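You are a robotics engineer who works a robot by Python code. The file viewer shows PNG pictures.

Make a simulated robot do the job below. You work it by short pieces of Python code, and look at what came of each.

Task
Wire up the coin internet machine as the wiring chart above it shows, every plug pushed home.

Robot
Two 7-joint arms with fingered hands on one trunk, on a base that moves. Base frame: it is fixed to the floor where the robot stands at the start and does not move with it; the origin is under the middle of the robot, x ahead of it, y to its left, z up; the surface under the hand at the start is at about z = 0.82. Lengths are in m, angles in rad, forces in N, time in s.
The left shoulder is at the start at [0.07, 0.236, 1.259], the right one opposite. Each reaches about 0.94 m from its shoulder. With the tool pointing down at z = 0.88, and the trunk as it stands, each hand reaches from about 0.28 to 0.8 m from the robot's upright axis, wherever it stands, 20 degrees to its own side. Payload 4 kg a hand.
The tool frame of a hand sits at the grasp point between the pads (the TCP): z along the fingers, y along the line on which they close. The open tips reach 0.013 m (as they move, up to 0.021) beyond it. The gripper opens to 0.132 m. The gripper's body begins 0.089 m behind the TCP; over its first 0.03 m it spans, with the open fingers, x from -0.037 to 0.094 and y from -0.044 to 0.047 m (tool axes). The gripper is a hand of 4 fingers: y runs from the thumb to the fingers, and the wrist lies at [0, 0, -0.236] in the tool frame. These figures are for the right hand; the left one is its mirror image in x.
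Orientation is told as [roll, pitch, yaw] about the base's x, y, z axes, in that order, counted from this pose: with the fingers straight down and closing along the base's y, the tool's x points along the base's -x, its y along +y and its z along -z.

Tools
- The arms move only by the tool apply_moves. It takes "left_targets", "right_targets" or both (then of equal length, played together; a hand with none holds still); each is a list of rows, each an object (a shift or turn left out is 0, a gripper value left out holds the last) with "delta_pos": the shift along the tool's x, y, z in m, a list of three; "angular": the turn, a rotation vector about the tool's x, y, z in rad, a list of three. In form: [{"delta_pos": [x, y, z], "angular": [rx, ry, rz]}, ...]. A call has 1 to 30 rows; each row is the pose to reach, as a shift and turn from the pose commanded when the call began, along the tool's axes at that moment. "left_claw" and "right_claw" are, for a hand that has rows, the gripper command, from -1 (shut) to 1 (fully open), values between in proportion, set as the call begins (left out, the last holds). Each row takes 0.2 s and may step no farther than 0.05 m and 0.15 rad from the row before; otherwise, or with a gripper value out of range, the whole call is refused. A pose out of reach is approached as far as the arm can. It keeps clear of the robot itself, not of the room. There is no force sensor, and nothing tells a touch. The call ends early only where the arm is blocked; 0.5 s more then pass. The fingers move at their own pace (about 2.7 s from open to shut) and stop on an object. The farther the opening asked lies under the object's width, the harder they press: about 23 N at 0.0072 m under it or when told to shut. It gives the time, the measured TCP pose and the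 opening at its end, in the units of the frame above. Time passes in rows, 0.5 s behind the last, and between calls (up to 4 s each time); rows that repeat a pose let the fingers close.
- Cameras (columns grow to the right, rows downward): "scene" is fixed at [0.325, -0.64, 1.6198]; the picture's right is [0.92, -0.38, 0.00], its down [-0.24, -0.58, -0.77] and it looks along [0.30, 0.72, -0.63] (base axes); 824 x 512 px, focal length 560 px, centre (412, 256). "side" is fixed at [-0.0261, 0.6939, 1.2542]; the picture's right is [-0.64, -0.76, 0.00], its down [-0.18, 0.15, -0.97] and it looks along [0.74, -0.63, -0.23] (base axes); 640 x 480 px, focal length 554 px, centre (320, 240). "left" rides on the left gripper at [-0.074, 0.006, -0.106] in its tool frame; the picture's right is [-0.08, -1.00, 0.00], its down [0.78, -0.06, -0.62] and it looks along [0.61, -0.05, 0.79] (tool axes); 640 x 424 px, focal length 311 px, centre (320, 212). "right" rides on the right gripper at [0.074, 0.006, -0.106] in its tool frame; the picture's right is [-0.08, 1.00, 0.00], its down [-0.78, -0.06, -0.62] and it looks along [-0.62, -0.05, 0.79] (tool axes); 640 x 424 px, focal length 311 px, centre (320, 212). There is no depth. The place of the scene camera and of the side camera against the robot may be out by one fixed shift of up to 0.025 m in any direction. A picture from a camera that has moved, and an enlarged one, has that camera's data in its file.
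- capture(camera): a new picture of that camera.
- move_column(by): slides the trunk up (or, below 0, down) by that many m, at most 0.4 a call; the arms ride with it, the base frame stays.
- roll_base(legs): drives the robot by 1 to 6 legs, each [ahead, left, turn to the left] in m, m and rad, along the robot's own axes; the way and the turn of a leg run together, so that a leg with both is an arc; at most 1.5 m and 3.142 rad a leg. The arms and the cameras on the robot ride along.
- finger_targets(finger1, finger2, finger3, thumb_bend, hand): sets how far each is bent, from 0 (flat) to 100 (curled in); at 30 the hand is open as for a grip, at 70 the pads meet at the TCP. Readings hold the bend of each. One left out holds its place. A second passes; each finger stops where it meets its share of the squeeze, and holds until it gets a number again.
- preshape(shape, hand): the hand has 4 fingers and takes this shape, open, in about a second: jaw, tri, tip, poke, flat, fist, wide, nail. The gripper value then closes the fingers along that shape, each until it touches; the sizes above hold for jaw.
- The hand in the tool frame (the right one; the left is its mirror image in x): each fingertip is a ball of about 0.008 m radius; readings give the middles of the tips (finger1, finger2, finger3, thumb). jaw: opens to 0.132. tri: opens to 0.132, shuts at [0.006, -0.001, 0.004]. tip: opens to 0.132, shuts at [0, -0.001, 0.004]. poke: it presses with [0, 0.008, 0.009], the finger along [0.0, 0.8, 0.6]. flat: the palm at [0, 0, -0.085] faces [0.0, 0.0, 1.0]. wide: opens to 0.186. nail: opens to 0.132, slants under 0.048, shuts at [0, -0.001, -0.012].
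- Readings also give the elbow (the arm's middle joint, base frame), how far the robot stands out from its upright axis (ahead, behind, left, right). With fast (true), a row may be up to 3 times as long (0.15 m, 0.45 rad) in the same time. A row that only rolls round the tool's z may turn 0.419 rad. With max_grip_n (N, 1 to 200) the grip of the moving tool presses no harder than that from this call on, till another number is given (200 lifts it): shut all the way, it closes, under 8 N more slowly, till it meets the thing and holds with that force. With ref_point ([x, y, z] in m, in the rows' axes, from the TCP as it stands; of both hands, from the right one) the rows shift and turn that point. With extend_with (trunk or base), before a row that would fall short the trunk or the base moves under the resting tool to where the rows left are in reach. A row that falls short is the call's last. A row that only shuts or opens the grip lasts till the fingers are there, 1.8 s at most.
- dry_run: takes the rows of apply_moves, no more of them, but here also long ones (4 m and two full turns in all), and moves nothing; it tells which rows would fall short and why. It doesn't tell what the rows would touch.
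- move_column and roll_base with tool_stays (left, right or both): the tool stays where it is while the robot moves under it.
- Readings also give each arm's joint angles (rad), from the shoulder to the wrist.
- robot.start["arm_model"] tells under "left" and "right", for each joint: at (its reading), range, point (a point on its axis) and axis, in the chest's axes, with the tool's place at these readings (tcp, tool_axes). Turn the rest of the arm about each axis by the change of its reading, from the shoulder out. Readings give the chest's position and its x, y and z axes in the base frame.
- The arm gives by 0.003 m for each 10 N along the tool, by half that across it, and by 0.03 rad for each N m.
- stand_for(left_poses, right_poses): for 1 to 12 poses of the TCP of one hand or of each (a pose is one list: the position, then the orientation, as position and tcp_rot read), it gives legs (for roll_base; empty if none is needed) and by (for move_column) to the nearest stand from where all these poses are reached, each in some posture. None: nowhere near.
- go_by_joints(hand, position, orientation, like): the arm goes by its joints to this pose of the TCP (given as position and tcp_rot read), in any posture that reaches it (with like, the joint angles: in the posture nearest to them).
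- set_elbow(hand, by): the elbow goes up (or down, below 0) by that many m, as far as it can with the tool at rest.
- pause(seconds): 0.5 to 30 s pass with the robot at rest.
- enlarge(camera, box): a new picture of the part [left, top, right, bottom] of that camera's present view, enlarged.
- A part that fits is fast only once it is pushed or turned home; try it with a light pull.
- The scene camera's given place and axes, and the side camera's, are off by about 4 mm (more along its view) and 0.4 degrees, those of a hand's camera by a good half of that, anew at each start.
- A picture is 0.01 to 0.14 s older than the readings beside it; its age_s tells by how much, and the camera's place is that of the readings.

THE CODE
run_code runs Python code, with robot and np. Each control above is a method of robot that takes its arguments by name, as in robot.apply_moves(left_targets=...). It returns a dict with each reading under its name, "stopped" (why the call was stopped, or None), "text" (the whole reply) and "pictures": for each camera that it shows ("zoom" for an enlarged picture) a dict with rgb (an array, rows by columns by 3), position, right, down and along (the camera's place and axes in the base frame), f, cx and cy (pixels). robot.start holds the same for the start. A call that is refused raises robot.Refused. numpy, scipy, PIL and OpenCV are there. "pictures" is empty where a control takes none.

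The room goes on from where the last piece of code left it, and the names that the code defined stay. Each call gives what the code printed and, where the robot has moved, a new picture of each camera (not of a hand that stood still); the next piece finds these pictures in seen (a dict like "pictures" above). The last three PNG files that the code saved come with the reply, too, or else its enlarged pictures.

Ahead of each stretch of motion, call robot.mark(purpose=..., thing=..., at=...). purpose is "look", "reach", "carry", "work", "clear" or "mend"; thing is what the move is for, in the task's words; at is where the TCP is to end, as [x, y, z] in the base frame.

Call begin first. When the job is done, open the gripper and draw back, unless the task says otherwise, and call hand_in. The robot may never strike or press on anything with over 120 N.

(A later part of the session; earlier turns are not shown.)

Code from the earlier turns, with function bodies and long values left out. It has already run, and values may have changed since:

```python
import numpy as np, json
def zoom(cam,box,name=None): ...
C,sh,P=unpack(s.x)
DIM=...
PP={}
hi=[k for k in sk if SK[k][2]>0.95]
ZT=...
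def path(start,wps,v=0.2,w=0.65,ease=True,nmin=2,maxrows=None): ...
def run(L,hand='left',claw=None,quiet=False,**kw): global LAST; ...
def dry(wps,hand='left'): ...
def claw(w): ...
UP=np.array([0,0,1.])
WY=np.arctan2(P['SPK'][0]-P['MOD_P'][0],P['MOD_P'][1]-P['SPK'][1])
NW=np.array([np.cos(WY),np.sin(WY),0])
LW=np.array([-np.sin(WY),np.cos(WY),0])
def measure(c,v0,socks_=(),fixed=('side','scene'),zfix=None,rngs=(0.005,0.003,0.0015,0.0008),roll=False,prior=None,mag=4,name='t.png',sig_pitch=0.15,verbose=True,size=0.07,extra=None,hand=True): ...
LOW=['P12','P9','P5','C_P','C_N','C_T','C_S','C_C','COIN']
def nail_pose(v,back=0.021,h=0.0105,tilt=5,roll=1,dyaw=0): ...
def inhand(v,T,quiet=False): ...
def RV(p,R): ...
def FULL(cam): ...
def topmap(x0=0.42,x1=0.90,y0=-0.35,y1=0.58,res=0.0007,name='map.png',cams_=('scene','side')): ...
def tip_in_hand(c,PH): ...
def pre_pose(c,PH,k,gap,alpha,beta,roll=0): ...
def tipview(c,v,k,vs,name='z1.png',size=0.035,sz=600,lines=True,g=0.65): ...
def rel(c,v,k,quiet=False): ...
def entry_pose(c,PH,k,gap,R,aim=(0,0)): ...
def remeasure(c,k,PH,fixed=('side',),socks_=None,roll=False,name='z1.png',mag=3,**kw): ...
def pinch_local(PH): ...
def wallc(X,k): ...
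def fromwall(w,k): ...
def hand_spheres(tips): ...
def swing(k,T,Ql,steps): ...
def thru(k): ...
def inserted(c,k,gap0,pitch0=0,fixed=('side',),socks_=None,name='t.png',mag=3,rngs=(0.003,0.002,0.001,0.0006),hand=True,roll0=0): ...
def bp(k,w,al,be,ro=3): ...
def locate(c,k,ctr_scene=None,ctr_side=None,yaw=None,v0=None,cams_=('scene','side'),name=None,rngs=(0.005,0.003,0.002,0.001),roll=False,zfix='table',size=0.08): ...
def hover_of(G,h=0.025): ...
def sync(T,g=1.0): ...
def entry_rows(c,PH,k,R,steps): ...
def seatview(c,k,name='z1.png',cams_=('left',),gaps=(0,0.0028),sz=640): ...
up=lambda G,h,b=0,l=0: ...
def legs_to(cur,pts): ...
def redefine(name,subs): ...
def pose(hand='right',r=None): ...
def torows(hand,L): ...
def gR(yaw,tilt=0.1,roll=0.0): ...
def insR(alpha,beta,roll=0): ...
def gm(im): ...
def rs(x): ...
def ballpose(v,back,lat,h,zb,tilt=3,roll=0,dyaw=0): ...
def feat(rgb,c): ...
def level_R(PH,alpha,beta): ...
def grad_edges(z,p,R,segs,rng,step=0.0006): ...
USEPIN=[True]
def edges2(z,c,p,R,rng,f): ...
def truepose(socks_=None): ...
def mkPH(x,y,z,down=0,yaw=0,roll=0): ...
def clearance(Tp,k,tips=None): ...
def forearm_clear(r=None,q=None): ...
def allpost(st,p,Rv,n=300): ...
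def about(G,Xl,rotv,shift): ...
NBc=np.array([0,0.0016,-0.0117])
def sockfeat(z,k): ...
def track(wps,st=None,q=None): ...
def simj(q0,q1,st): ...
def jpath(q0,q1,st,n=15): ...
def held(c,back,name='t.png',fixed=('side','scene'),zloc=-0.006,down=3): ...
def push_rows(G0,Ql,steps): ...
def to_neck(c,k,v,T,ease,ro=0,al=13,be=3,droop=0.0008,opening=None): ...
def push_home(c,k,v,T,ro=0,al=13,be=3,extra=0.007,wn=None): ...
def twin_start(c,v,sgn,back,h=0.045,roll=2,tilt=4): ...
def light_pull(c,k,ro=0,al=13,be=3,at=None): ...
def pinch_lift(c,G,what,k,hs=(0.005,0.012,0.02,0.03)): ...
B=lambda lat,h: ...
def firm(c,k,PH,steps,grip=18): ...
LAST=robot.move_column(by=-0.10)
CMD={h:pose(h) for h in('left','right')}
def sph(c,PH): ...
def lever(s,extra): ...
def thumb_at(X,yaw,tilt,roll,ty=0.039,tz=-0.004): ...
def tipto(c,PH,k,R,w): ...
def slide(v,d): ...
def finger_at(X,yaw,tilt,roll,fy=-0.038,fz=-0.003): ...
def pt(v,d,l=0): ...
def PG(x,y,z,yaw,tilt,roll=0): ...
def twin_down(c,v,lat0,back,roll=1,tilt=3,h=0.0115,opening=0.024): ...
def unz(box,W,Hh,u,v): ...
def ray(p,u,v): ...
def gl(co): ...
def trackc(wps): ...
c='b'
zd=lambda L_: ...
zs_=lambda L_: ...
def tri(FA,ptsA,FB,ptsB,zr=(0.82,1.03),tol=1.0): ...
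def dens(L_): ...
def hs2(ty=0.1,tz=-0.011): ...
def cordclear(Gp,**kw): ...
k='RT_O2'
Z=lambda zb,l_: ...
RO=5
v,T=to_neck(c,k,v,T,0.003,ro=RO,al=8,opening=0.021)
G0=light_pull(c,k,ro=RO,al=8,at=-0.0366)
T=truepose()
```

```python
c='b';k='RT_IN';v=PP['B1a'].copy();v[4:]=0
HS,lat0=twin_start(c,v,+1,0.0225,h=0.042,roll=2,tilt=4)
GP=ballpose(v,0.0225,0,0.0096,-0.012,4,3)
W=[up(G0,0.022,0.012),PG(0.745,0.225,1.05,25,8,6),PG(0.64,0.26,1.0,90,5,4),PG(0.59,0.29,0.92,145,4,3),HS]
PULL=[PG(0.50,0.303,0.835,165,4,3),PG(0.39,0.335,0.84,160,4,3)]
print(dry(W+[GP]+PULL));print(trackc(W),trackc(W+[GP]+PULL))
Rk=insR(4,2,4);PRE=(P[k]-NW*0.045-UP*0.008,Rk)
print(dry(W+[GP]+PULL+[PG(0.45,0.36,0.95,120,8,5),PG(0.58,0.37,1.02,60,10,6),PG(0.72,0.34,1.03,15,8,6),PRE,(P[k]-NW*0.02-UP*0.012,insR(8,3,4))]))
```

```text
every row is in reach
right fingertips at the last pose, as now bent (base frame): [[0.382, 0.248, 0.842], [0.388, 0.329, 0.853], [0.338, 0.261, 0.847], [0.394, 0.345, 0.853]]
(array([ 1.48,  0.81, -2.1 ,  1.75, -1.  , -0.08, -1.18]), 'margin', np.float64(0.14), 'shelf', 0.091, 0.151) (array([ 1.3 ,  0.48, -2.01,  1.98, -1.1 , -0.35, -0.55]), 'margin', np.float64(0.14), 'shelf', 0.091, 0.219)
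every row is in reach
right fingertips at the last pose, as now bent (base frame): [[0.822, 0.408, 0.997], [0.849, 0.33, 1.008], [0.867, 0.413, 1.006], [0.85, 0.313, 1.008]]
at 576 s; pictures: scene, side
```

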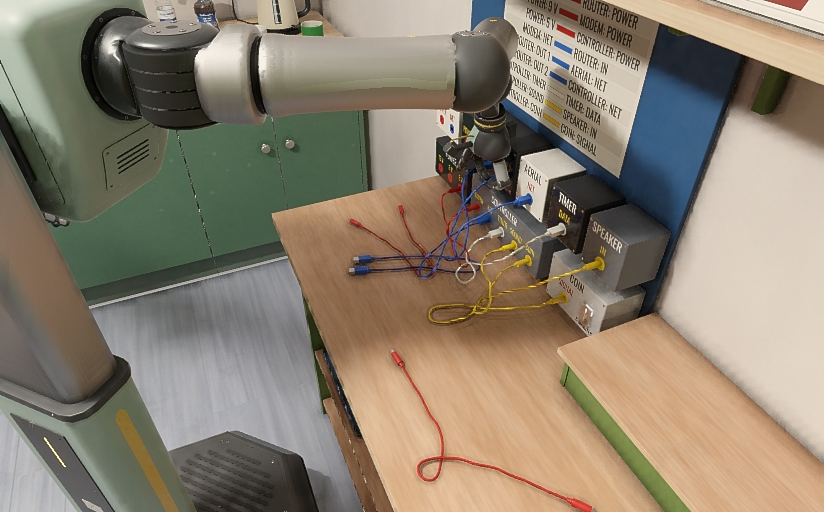

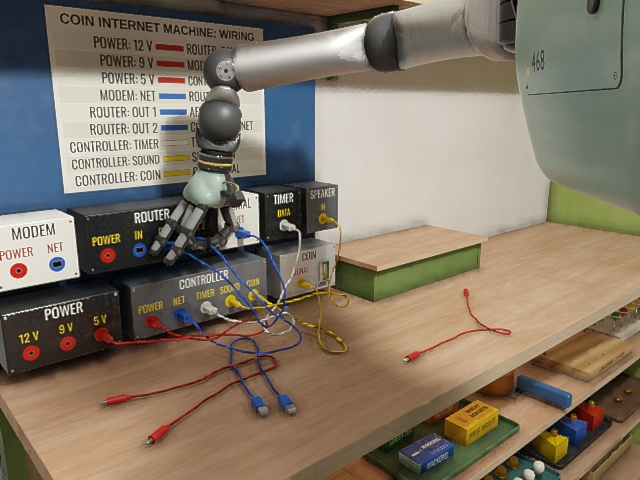

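```python
robot.mark(purpose='clear',thing='blue plug in ROUTER OUT 2 socket',at=W[0][0].tolist())
run([G0]*2+[up(G0,0.008,0.003),up(G0,0.02,0.01)],claw=claw(0.024),max_grip_n=200,quiet=True)
robot.mark(purpose='reach',thing='blue plug for ROUTER IN',at=GP[0].tolist())
run(path(CMD['right'],W[1:],v=0.16,w=0.7),claw=claw(0.06))
v,T,vs=measure(c,v,LOW+hi,zfix=ZT+DIM[c][2]/2,mag=3,roll=True)
```

```text
t 583.0 stopped None | pos [0.5898 0.3016 0.8583] err mm [-1.5  1.5  0.2] rot err [ 0.0005 -0.002  -0.0001] | grip 0.0601 q [1.389, 0.859, -1.948, 1.765, -1.089, -0.138, -1.213] chest z 1.3635
plug [0.5645 0.2857 0.8262] [165.6  -0.1   1.9] [('right', 273, 0.06), ('side', 52, 0.07), ('scene', 39, 0.14)] sockets []
tcp [0.5906 0.3009 0.8576] vs cmd mm [-0.7  0.8 -0.5] [ 0.0008 -0.0017  0.0005]
at 583 s; pictures: scene, right, side, t.png
```

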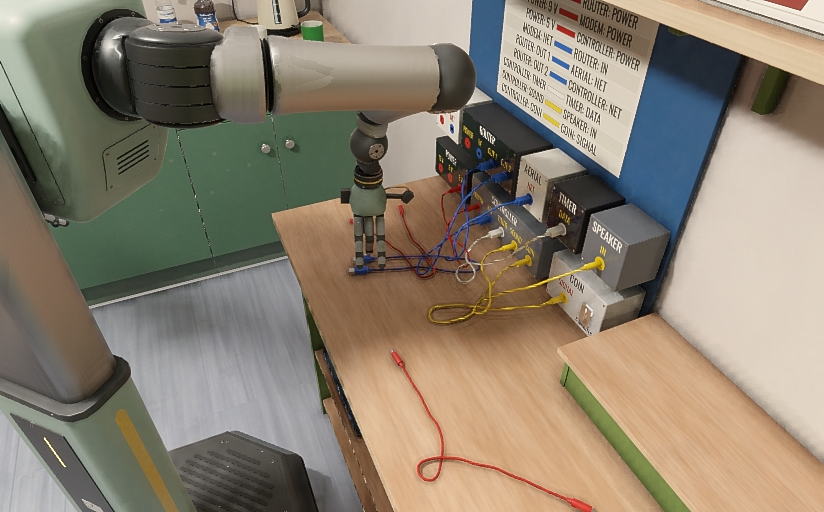

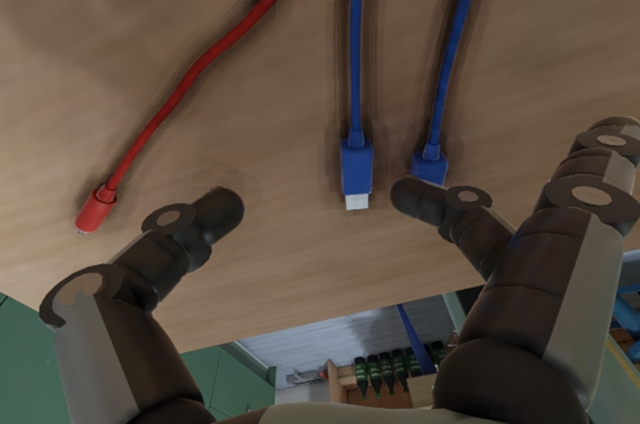

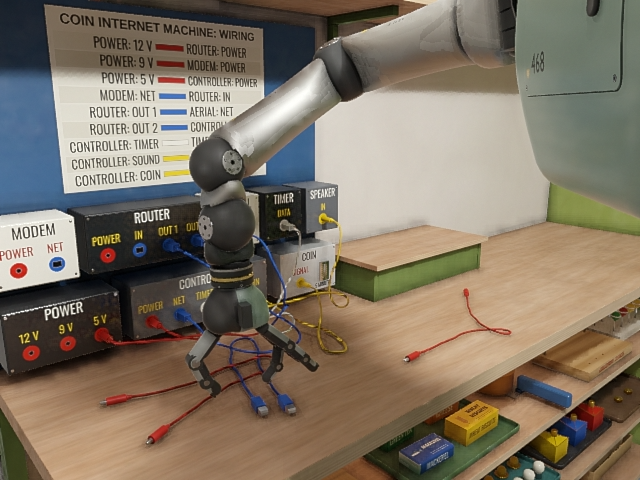

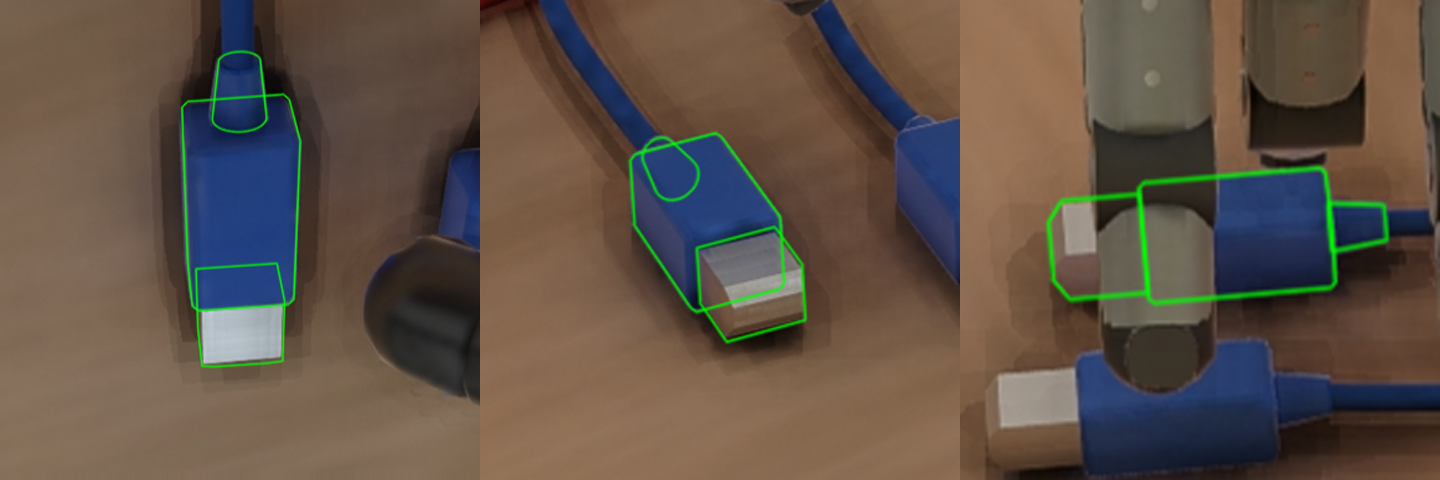

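```python
sync(T,0.8);v[4:]=0
twin_down(c,v,lat0,0.0228,roll=1.5,tilt=3.5,h=0.0110,opening=0.026)
v,T,vs=measure(c,v,LOW+hi,zfix=ZT+DIM[c][2]/2,mag=3,roll=True);inhand(v,T);print(LAST['right_fingertips'])
```

```text
t 586.8 stopped None | pos [0.5847 0.2784 0.8201] err mm [-0.8 -0.4  1. ] rot err [ 0.      0.0051 -0.0014] | grip 0.0281 q [1.328, 0.862, -2.002, 1.737, -1.002, -0.178, -1.25] chest z 1.3637
plug [0.5645 0.2856 0.8262] [165.9   0.1   1.8] [('right', 281, 0.04), ('side', 47, 0.13), ('scene', 5, 0.08)] sockets []
tcp [0.5851 0.2784 0.8196] vs cmd mm [-0.5 -0.4  0.5] [ 0.0002  0.0045 -0.0014]
in hand: shoulder [22.1  1.6 -5.2] axis at pinch (y,z) mm [ 1.8 -6.7] nose-down 3.8 yaw(to fingers) -0.4
[[0.0227, 0.0992, -0.0093], [-0.0006, 0.0192, -0.012], [-0.0231, 0.1017, -0.0106], [0.0002, -0.0218, -0.0123]]
at 587 s; pictures: scene, right, side, t.png
```

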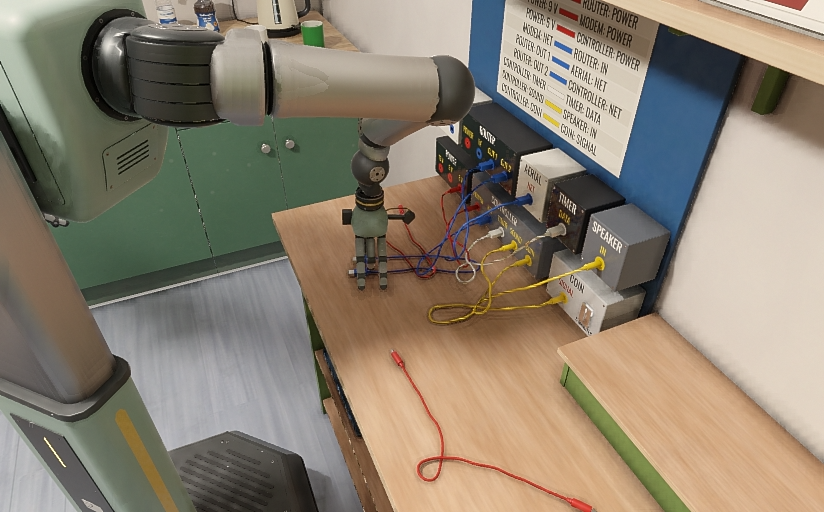

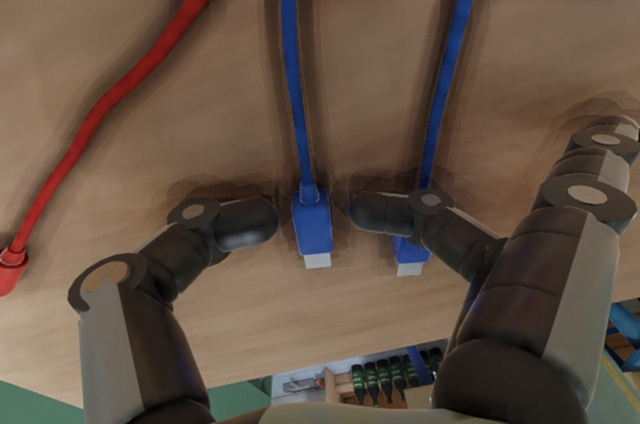

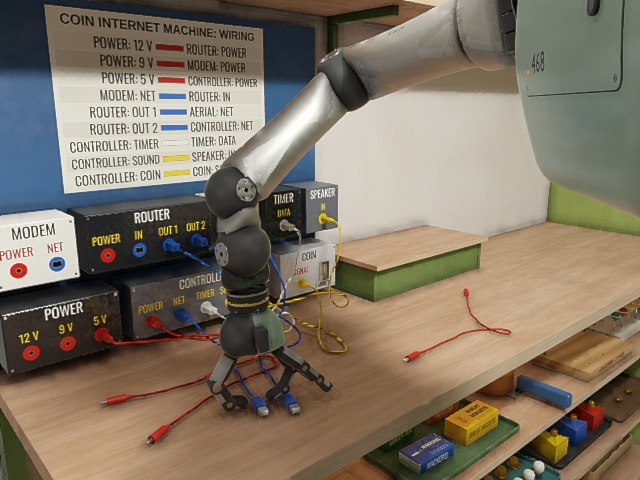

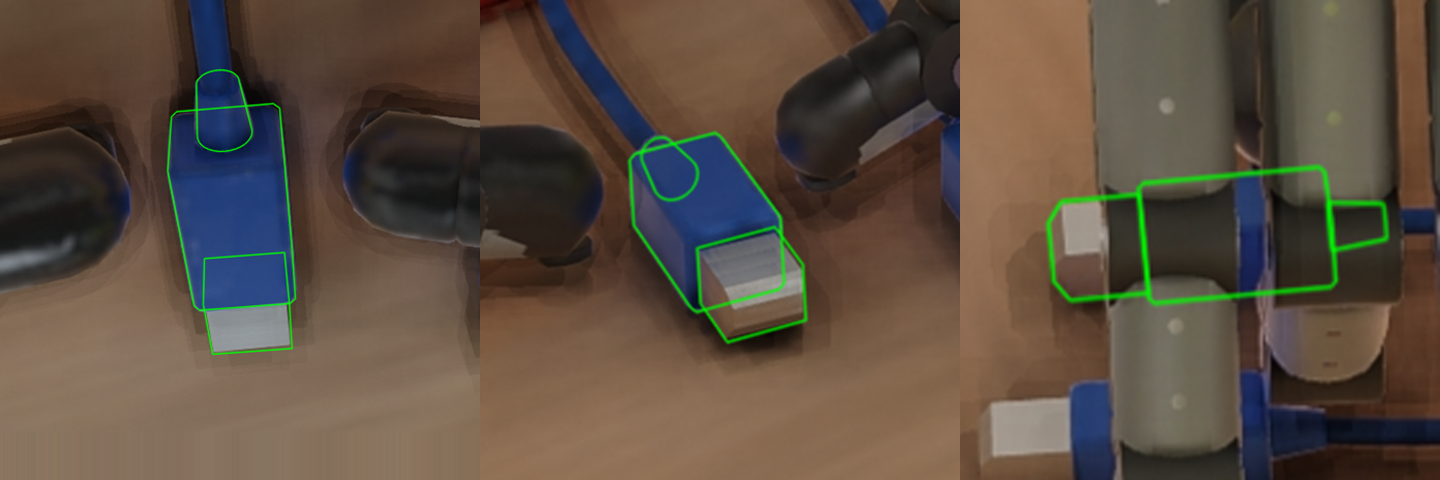

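```python
sync(T,0.7);v[4:]=0
G=ballpose(v,0.0232,0,0.0096,-0.012,4,2.5,dyaw=1)
run([G]*3,claw=-1,max_grip_n=5,quiet=True)
robot.mark(purpose='carry',thing='blue plug, out of the red loop and to ROUTER IN socket',at=(P[k]-NW*0.045).tolist())
run([up(G,h_) for h_ in(0.005,0.012,0.02)],quiet=True)
run(path(CMD['right'],[PG(0.53,0.295,0.845,165,4,5),PG(0.47,0.312,0.847,165,4,5)],v=0.09),claw=-1,max_grip_n=8)
v,T,PH=held(c,0.023)
a=zoom('scene',[305,195,495,313],'z1.png')
```

```text
t 591.3 stopped None | pos [0.469  0.3114 0.8477] err mm [-1.  -0.6  0.7] rot err [ 0.0029 -0.0024  0.0061] | grip 0.0099 q [1.328, 0.681, -1.963, 1.943, -1.136, -0.262, -0.864] chest z 1.3631
plug [0.4489 0.3199 0.8557] [164.4   0.6   2.3] [('right', 286, 0.08), ('side', 56, 0.15), ('scene', 13, 0.36)] sockets []
tcp [0.4703 0.311  0.8475] vs cmd mm [ 0.3 -1.   0.5] [ 0.003  -0.0019  0.0065]
in hand: shoulder [23.6  2.5 -6.9] axis at pinch (y,z) mm [ 2.  -8.7] nose-down 4.5 yaw(to fingers) 1.0
at 591 s; pictures: scene, right, side, t.png, z1.png
```

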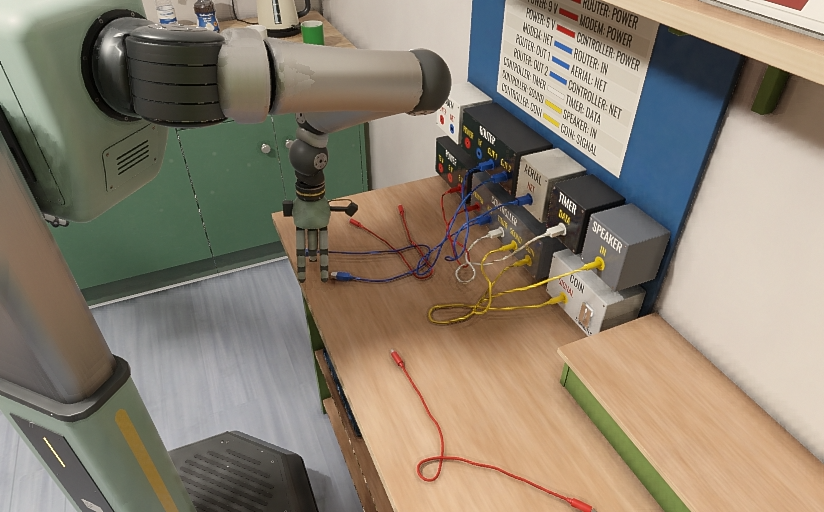

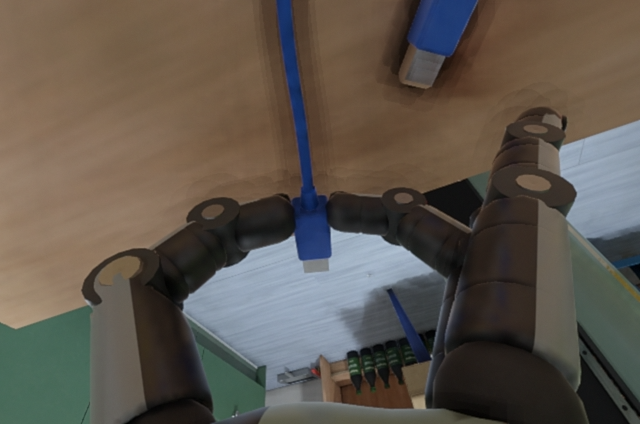

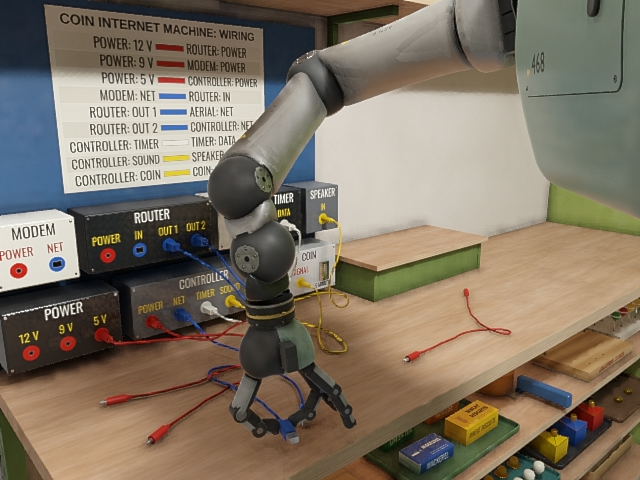

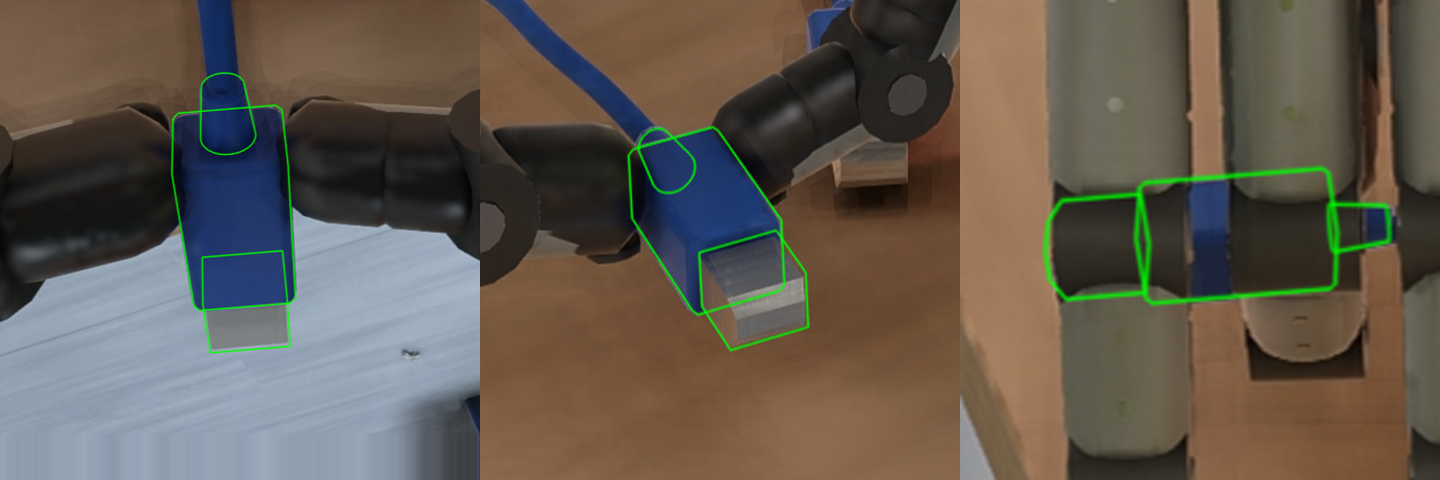

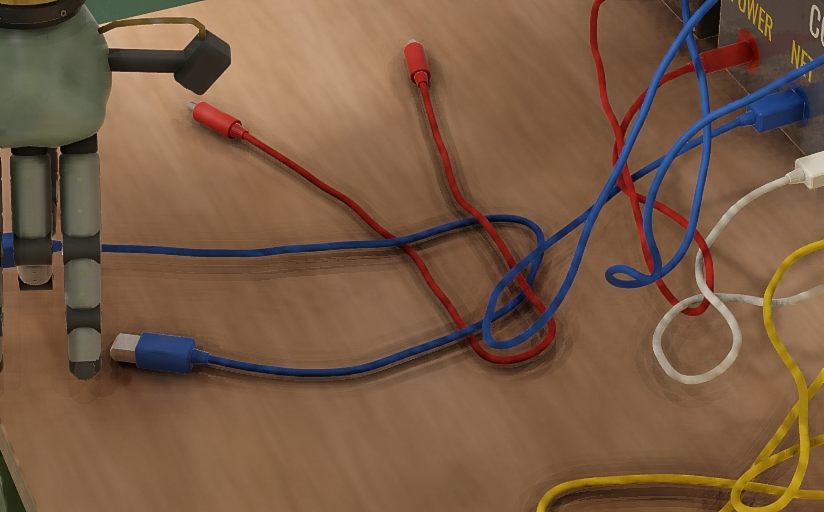

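```python
W=[PG(0.41,0.352,0.85,160,4,5)];print(dry(W)[:40])
run(path(CMD['right'],W,v=0.08))
a=zoom('scene',[305,195,495,313],'z1.png')
```

```text
every row is in reach
right fingertips a
t 593.1 stopped None | pos [0.4094 0.3515 0.8503] err mm [-0.6 -0.5  0.3] rot err [-0.0024 -0.005   0.0046] | grip 0.0099 q [1.292, 0.503, -1.911, 1.925, -1.194, -0.284, -0.606] chest z 1.3618
at 593 s; pictures: scene, right, side, z1.png
```

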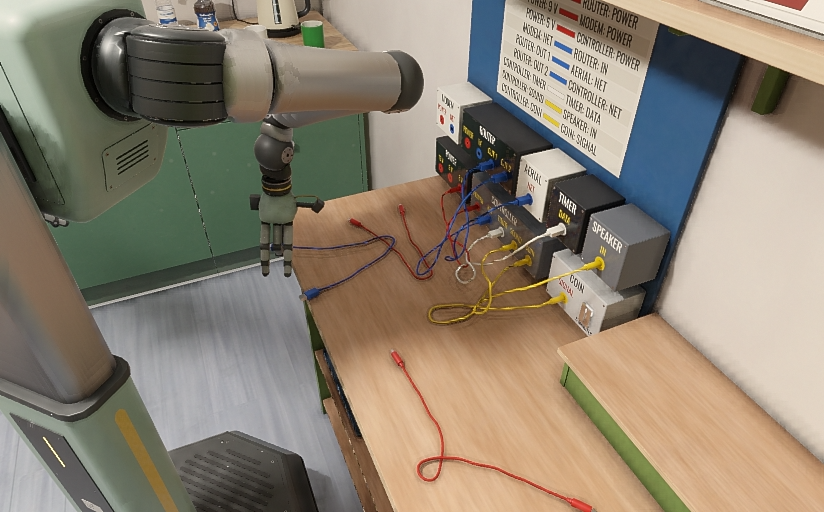

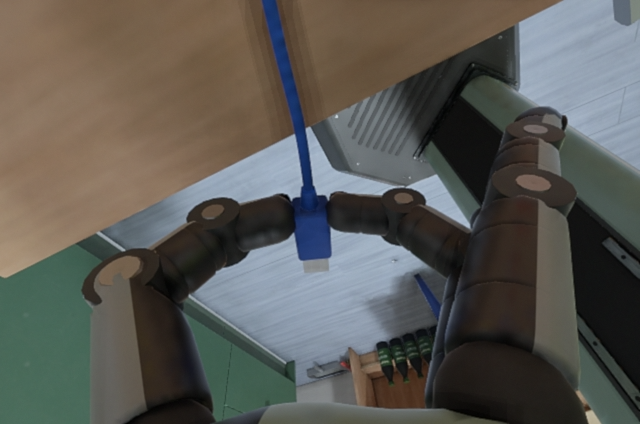

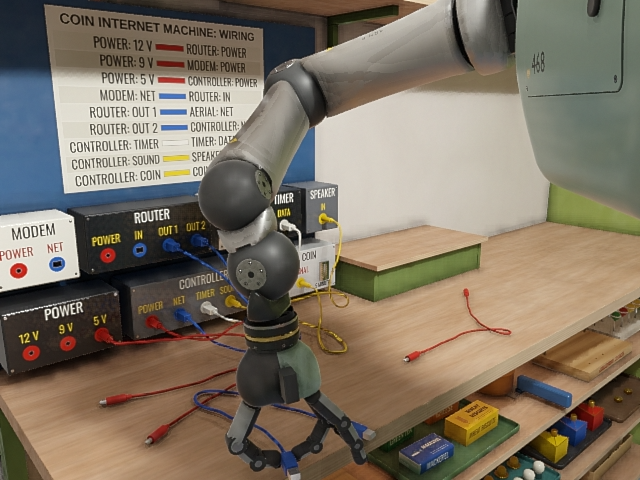

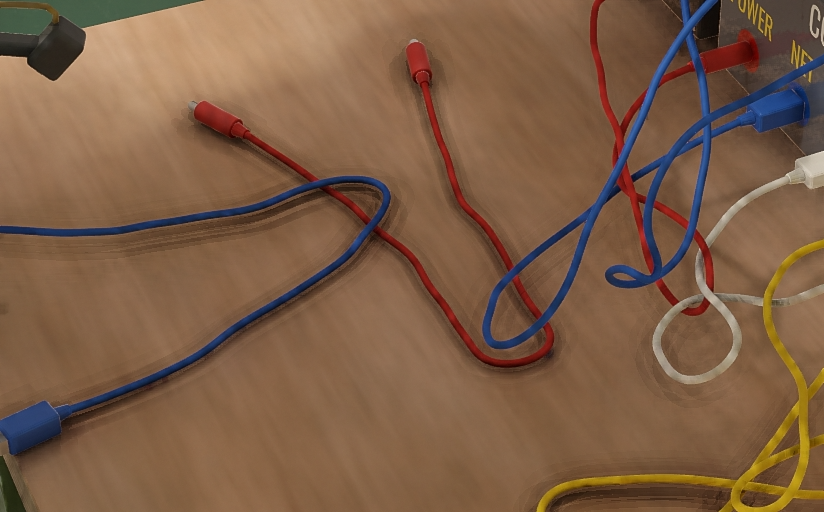

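```python
locate('b','B1b',ctr_scene=(311,293.5),yaw=197,roll=True,name='t.png')
W=[PG(0.485,0.375,0.895,140,5,5),PG(0.585,0.42,0.965,100,8,5),PG(0.68,0.455,1.01,62,10,6),PG(0.735,0.46,1.02,42,10,6)]
t_=dry(W);print(t_);print(trackc(W))
```

```text
B1b [0.4265 0.2137 0.8261] [194.1  -0.1   1.9] [(54, 0.04), (36, 0.03)]
every row is in reach
right fingertips at the last pose, as now bent (base frame): [[0.662, 0.507, 1.024], [0.727, 0.466, 1.033], [0.7, 0.533, 1.031], [0.745, 0.445, 1.032]]
(array([ 1.72,  0.64, -1.96,  1.33, -1.1 ,  0.14,  0.8 ]), 'margin', np.float64(0.3), 'shelf', 0.109, 0.109)
at 593 s; pictures: scene, side, t.png
```

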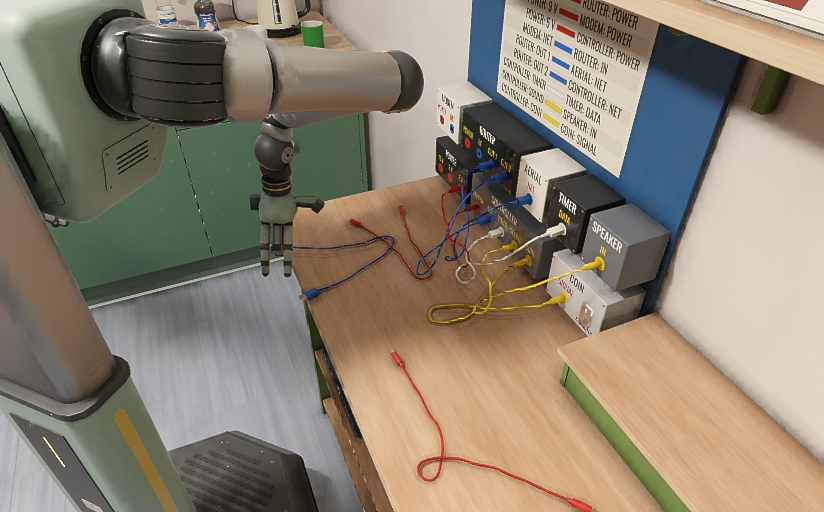

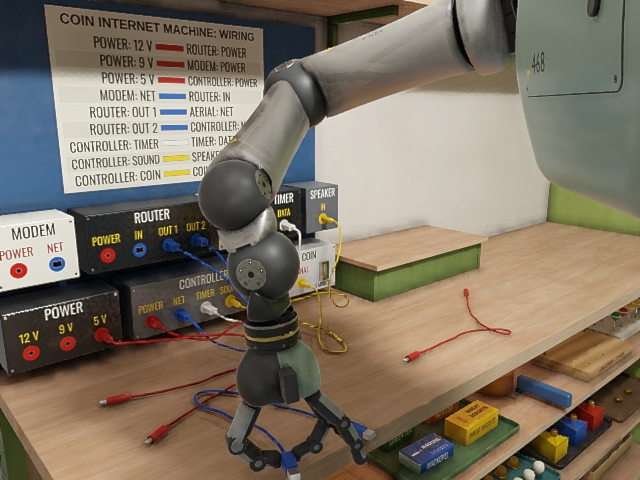

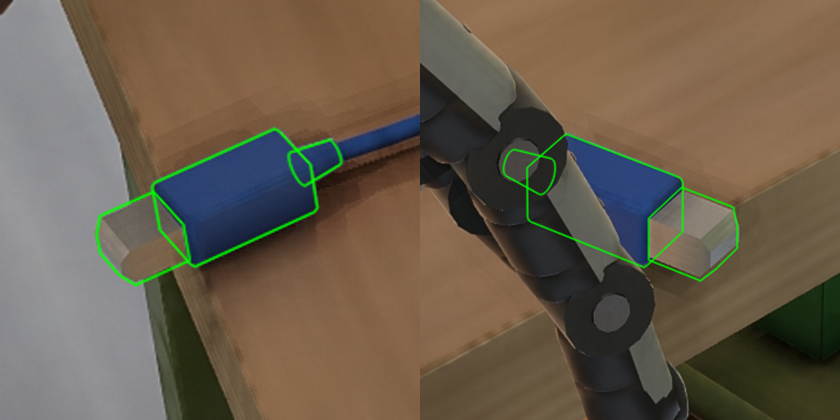

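```python
run(path(CMD['right'],W,v=0.12,w=0.6));print(forearm_clear()[1])
a=zoom('scene',[290,170,500,320],'z1.png')
```

```text
t 598.2 stopped None | pos [0.7345 0.4599 1.0214] err mm [-0.5 -0.1  1.4] rot err [ 0.0049 -0.0016  0.0029] | grip 0.0099 q [1.539, 0.691, -1.632, 1.309, -1.276, -0.033, 0.689] chest z 1.3663
0.11779965388650103
at 598 s; pictures: scene, right, side, z1.png
```

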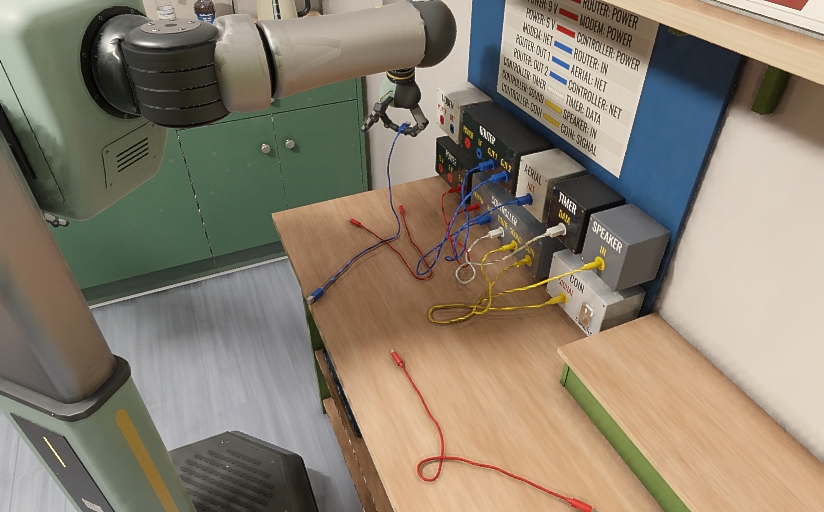

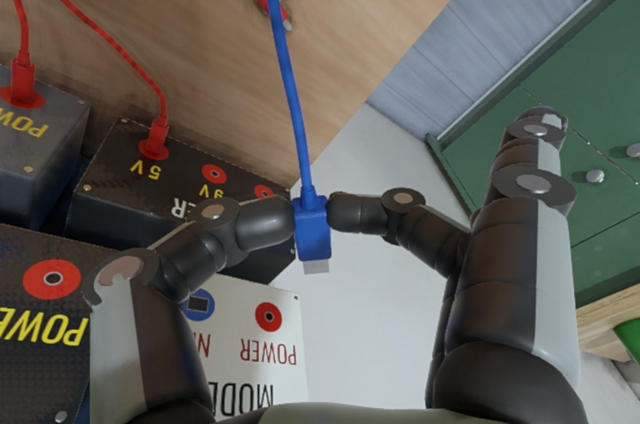

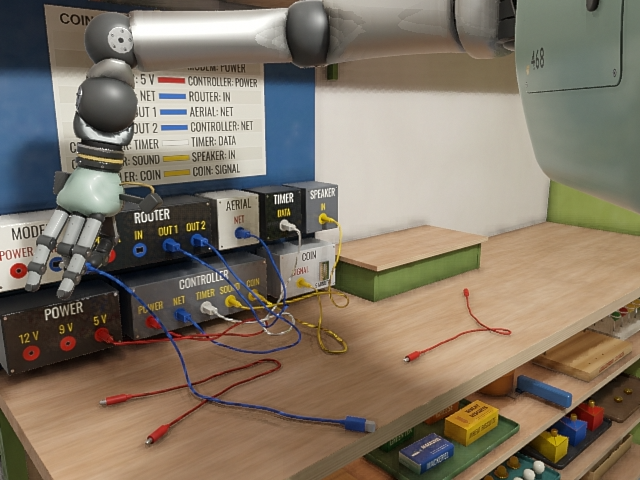

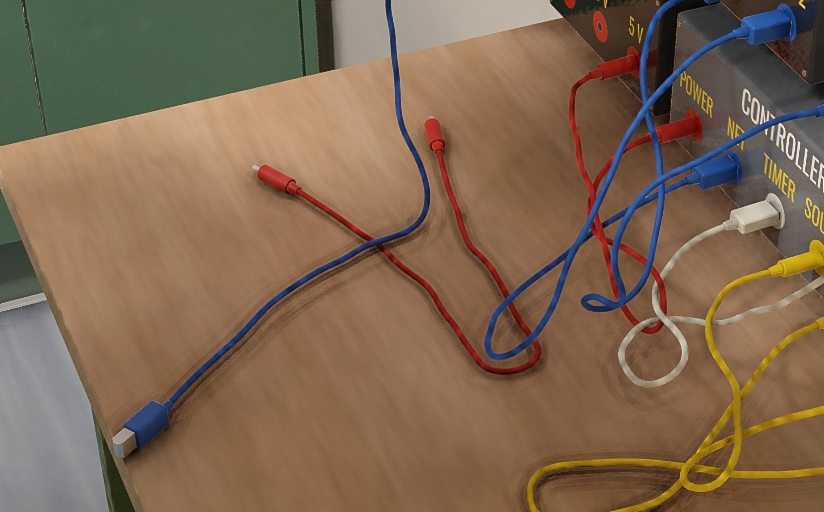

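```python
locate('b','B1b',v0=np.r_[0.432,0.198,0.8272,np.radians(212),0,np.pi/2],roll=True,zfix=ZT+0.0072,name='a.png')
v,T,PH=held(c,0.023,name=None)
Rk,RO=level_R(PH,4,2.5);PRE=entry_pose(c,PH,k,0.009,Rk);print(RO,clearance(PRE,k))
W=[PG(0.775,0.39,1.02,18,7,5),(PRE[0]-NW*0.022+UP*0.006+LW*0.012,insR(5,5,RO)),PRE]
t_=dry(W);print(t_);print(trackc(W))
if t_.startswith('every'):
    run(path(CMD['right'],W,v=0.1,w=0.55));print(forearm_clear()[1])
    v,T,PH=remeasure(c,k,PH,fixed=('side','scene'),roll=True)
```

```text
B1b [0.4383 0.2018 0.8272] [214.1   0.   84.9] [(51, 0.09), (91, 0.06)]
plug [0.7544 0.4712 1.0321] [40.4 -5.4  1.7] [('right', 278, 0.04), ('side', 34, 0.16), ('scene', 24, 0.3)] sockets ['P12', 'P9', 'P5', 'C_P', 'MOD_P', 'MOD_N', 'RT_P']
tcp [0.7352 0.459  1.0214] vs cmd mm [ 0.2 -1.   1.4] [ 0.0055 -0.0027  0.0025]
in hand: shoulder [24.1  2.6 -6.8] axis at pinch (y,z) mm [ 2.1 -8.8] nose-down 4.8 yaw(to fingers) 1.2
4.565496260569782 (0.0169, 5)
every row is in reach
right fingertips at the last pose, as now bent (base frame): [[0.797, 0.409, 1.004], [0.824, 0.336, 1.012], [0.843, 0.406, 1.006], [0.826, 0.308, 1.012]]
(array([ 1.68,  0.82, -1.98,  1.19, -1.18,  0.16,  1.14]), 'margin', np.float64(0.21), 'shelf', 0.099, 0.099)
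t 600.9 stopped None | pos [0.8243 0.3257 0.9999] err mm [-1.3 -0.6  0.5] rot err [ 0.0042 -0.0011  0.0048] | grip 0.0099 q [1.614, 0.864, -1.834, 1.208, -1.257, 0.082, 1.093] chest z 1.3634
0.10765899066463425
plug [0.8488 0.3228 1.0082] [ 2.9 -1.4  0.1] [('right', 263, 0.09), ('side', 33, 0.12), ('scene', 28, 0.14)] sockets ['P9', 'P5', 'C_P', 'C_T', 'C_S', 'MOD_N', 'RT_P', 'RT_IN']
tcp [0.8254 0.3244 0.9992] vs cmd mm [-0.2 -1.9 -0.2] [ 0.0029 -0.0023  0.0053]
in hand: shoulder [23.9  2.5 -7.5] axis at pinch (y,z) mm [ 2.1 -8.7] nose-down 2.7 yaw(to fingers) 1.0
tip gap 9.6  tip off (left,up) -1.91 1.24 | axis hits wall at (left,up) -1.63 1.47 | shoulder gap 23.0 | nose-up 1.4 left 1.7 roll 0.1
at 601 s; pictures: scene, right, side, a.png, z1.png
```

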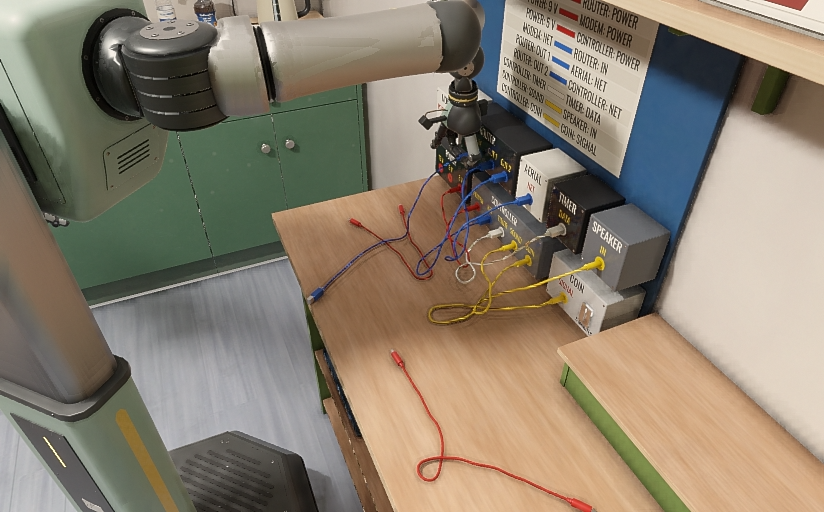

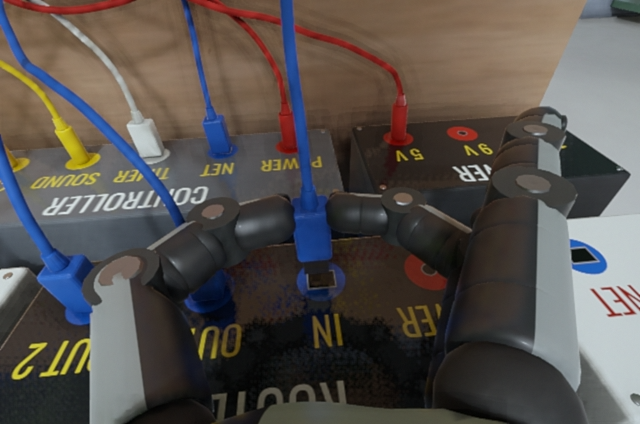

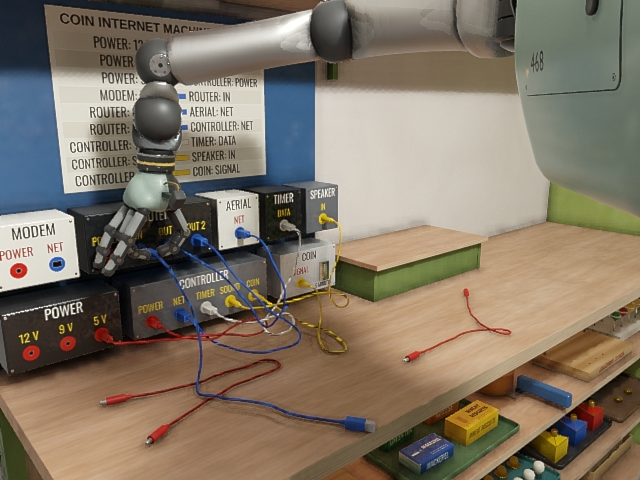

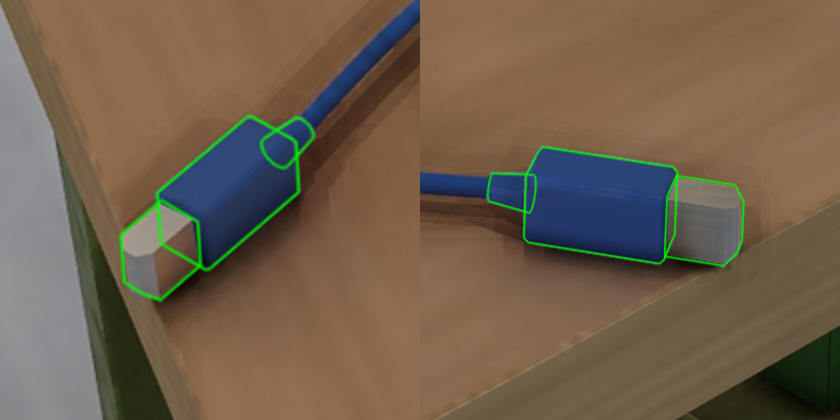

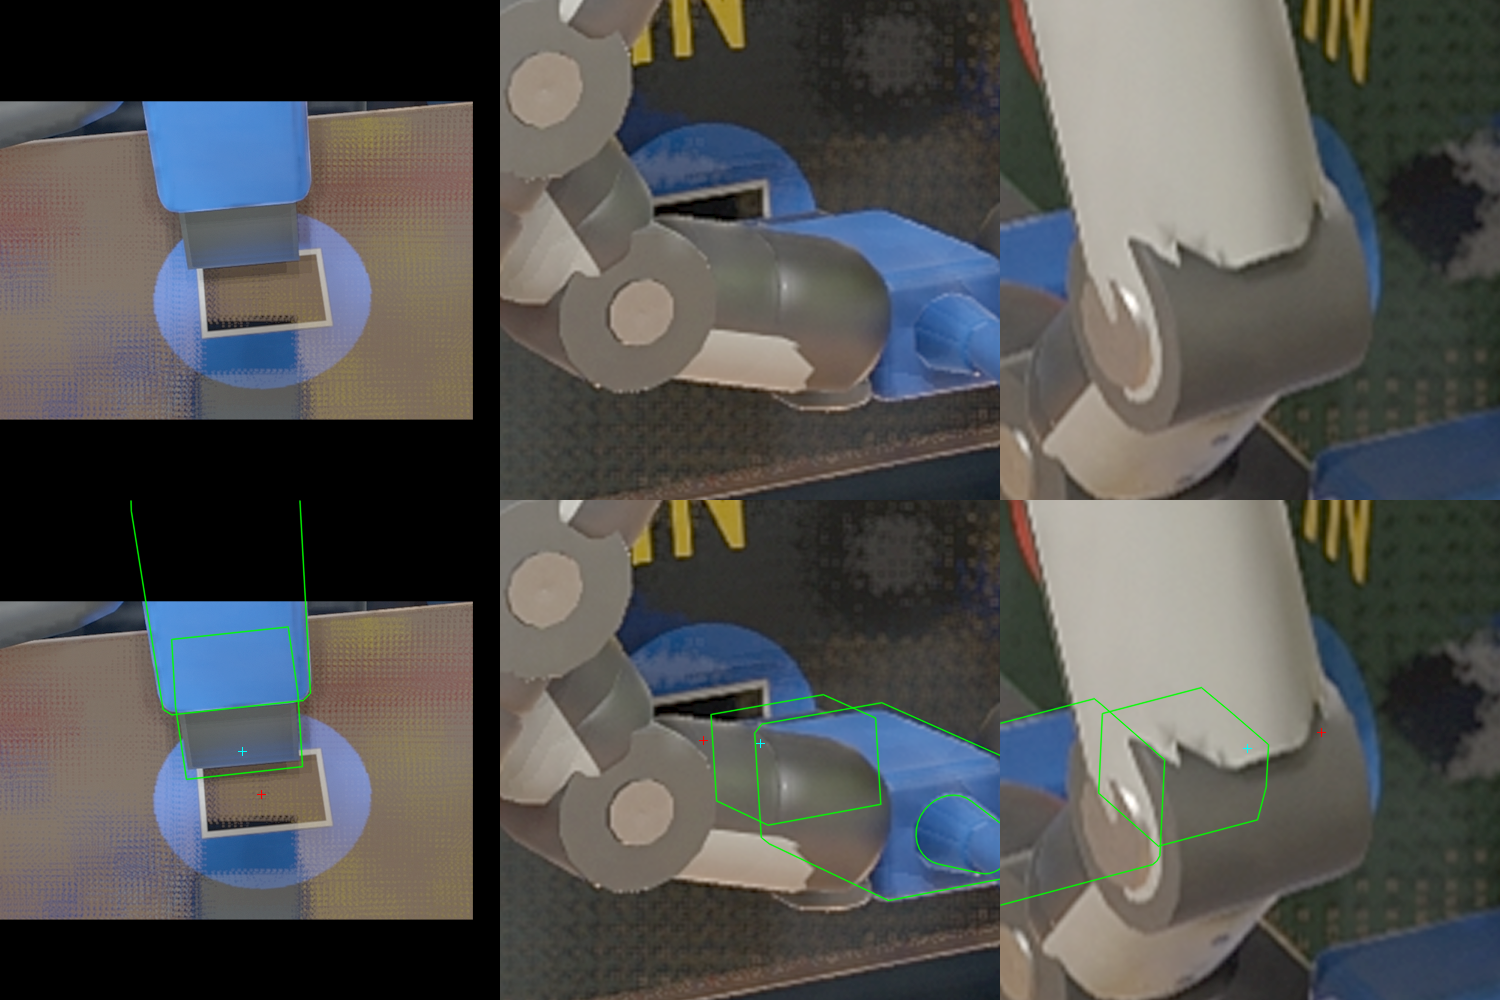

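```python
sync(T,0.8);RO=3.6
L=[tipto(c,PH,k,insR(a_,b_,RO),w_) for a_,b_,w_ in((3.8,2.3,[-0.0072,-0.0006,0.0008]),(3.5,2,[-0.0045,0,0.0006]),(3.5,2,[-0.002,0,0.0006]))]
print([clearance(l,k) for l in L]);run(L)
v,T,PHn=remeasure(c,k,PH,fixed=('side','scene'),roll=True,rngs=(0.0012,0.0008,0.0005))
print(np.round(wallc(T[0]+T[1]@tip_in_hand(c,PH),k)*1e3,1))
```

```text
[(0.0146, 5), (0.0115, 5), (0.009, 5)]
t 602.0 stopped None | pos [0.8335 0.3271 0.9999] err mm [0.7 0.3 1. ] rot err [-0.0029 -0.0002 -0.0027] | grip 0.0099 q [1.616, 0.815, -1.847, 1.122, -1.279, 0.108, 1.072] chest z 1.3634
plug [0.8566 0.3244 1.0091] [ 2.1 -1.2 -0.9] [('right', 272, 0.1), ('side', 34, 0.16), ('scene', 26, 0.2)] sockets ['P9', 'P5', 'C_P', 'C_T', 'C_S', 'MOD_N', 'RT_IN']
tcp [0.8333 0.3262 1.0001] vs cmd mm [ 0.5 -0.6  1.2] [-0.0021 -0.0015 -0.0016]
in hand: shoulder [23.7  2.6 -7.8] axis at pinch (y,z) mm [ 2.2 -8.7] nose-down 2.3 yaw(to fingers) 1.0
tip gap 1.7  tip off (left,up) -0.69 2.15 | axis hits wall at (left,up) -0.67 2.19 | shoulder gap 15.2 | nose-up 1.2 left 0.8 roll -0.9
[-1.6 -0.6  1.8]
at 602 s; pictures: scene, right, side, z1.png
```

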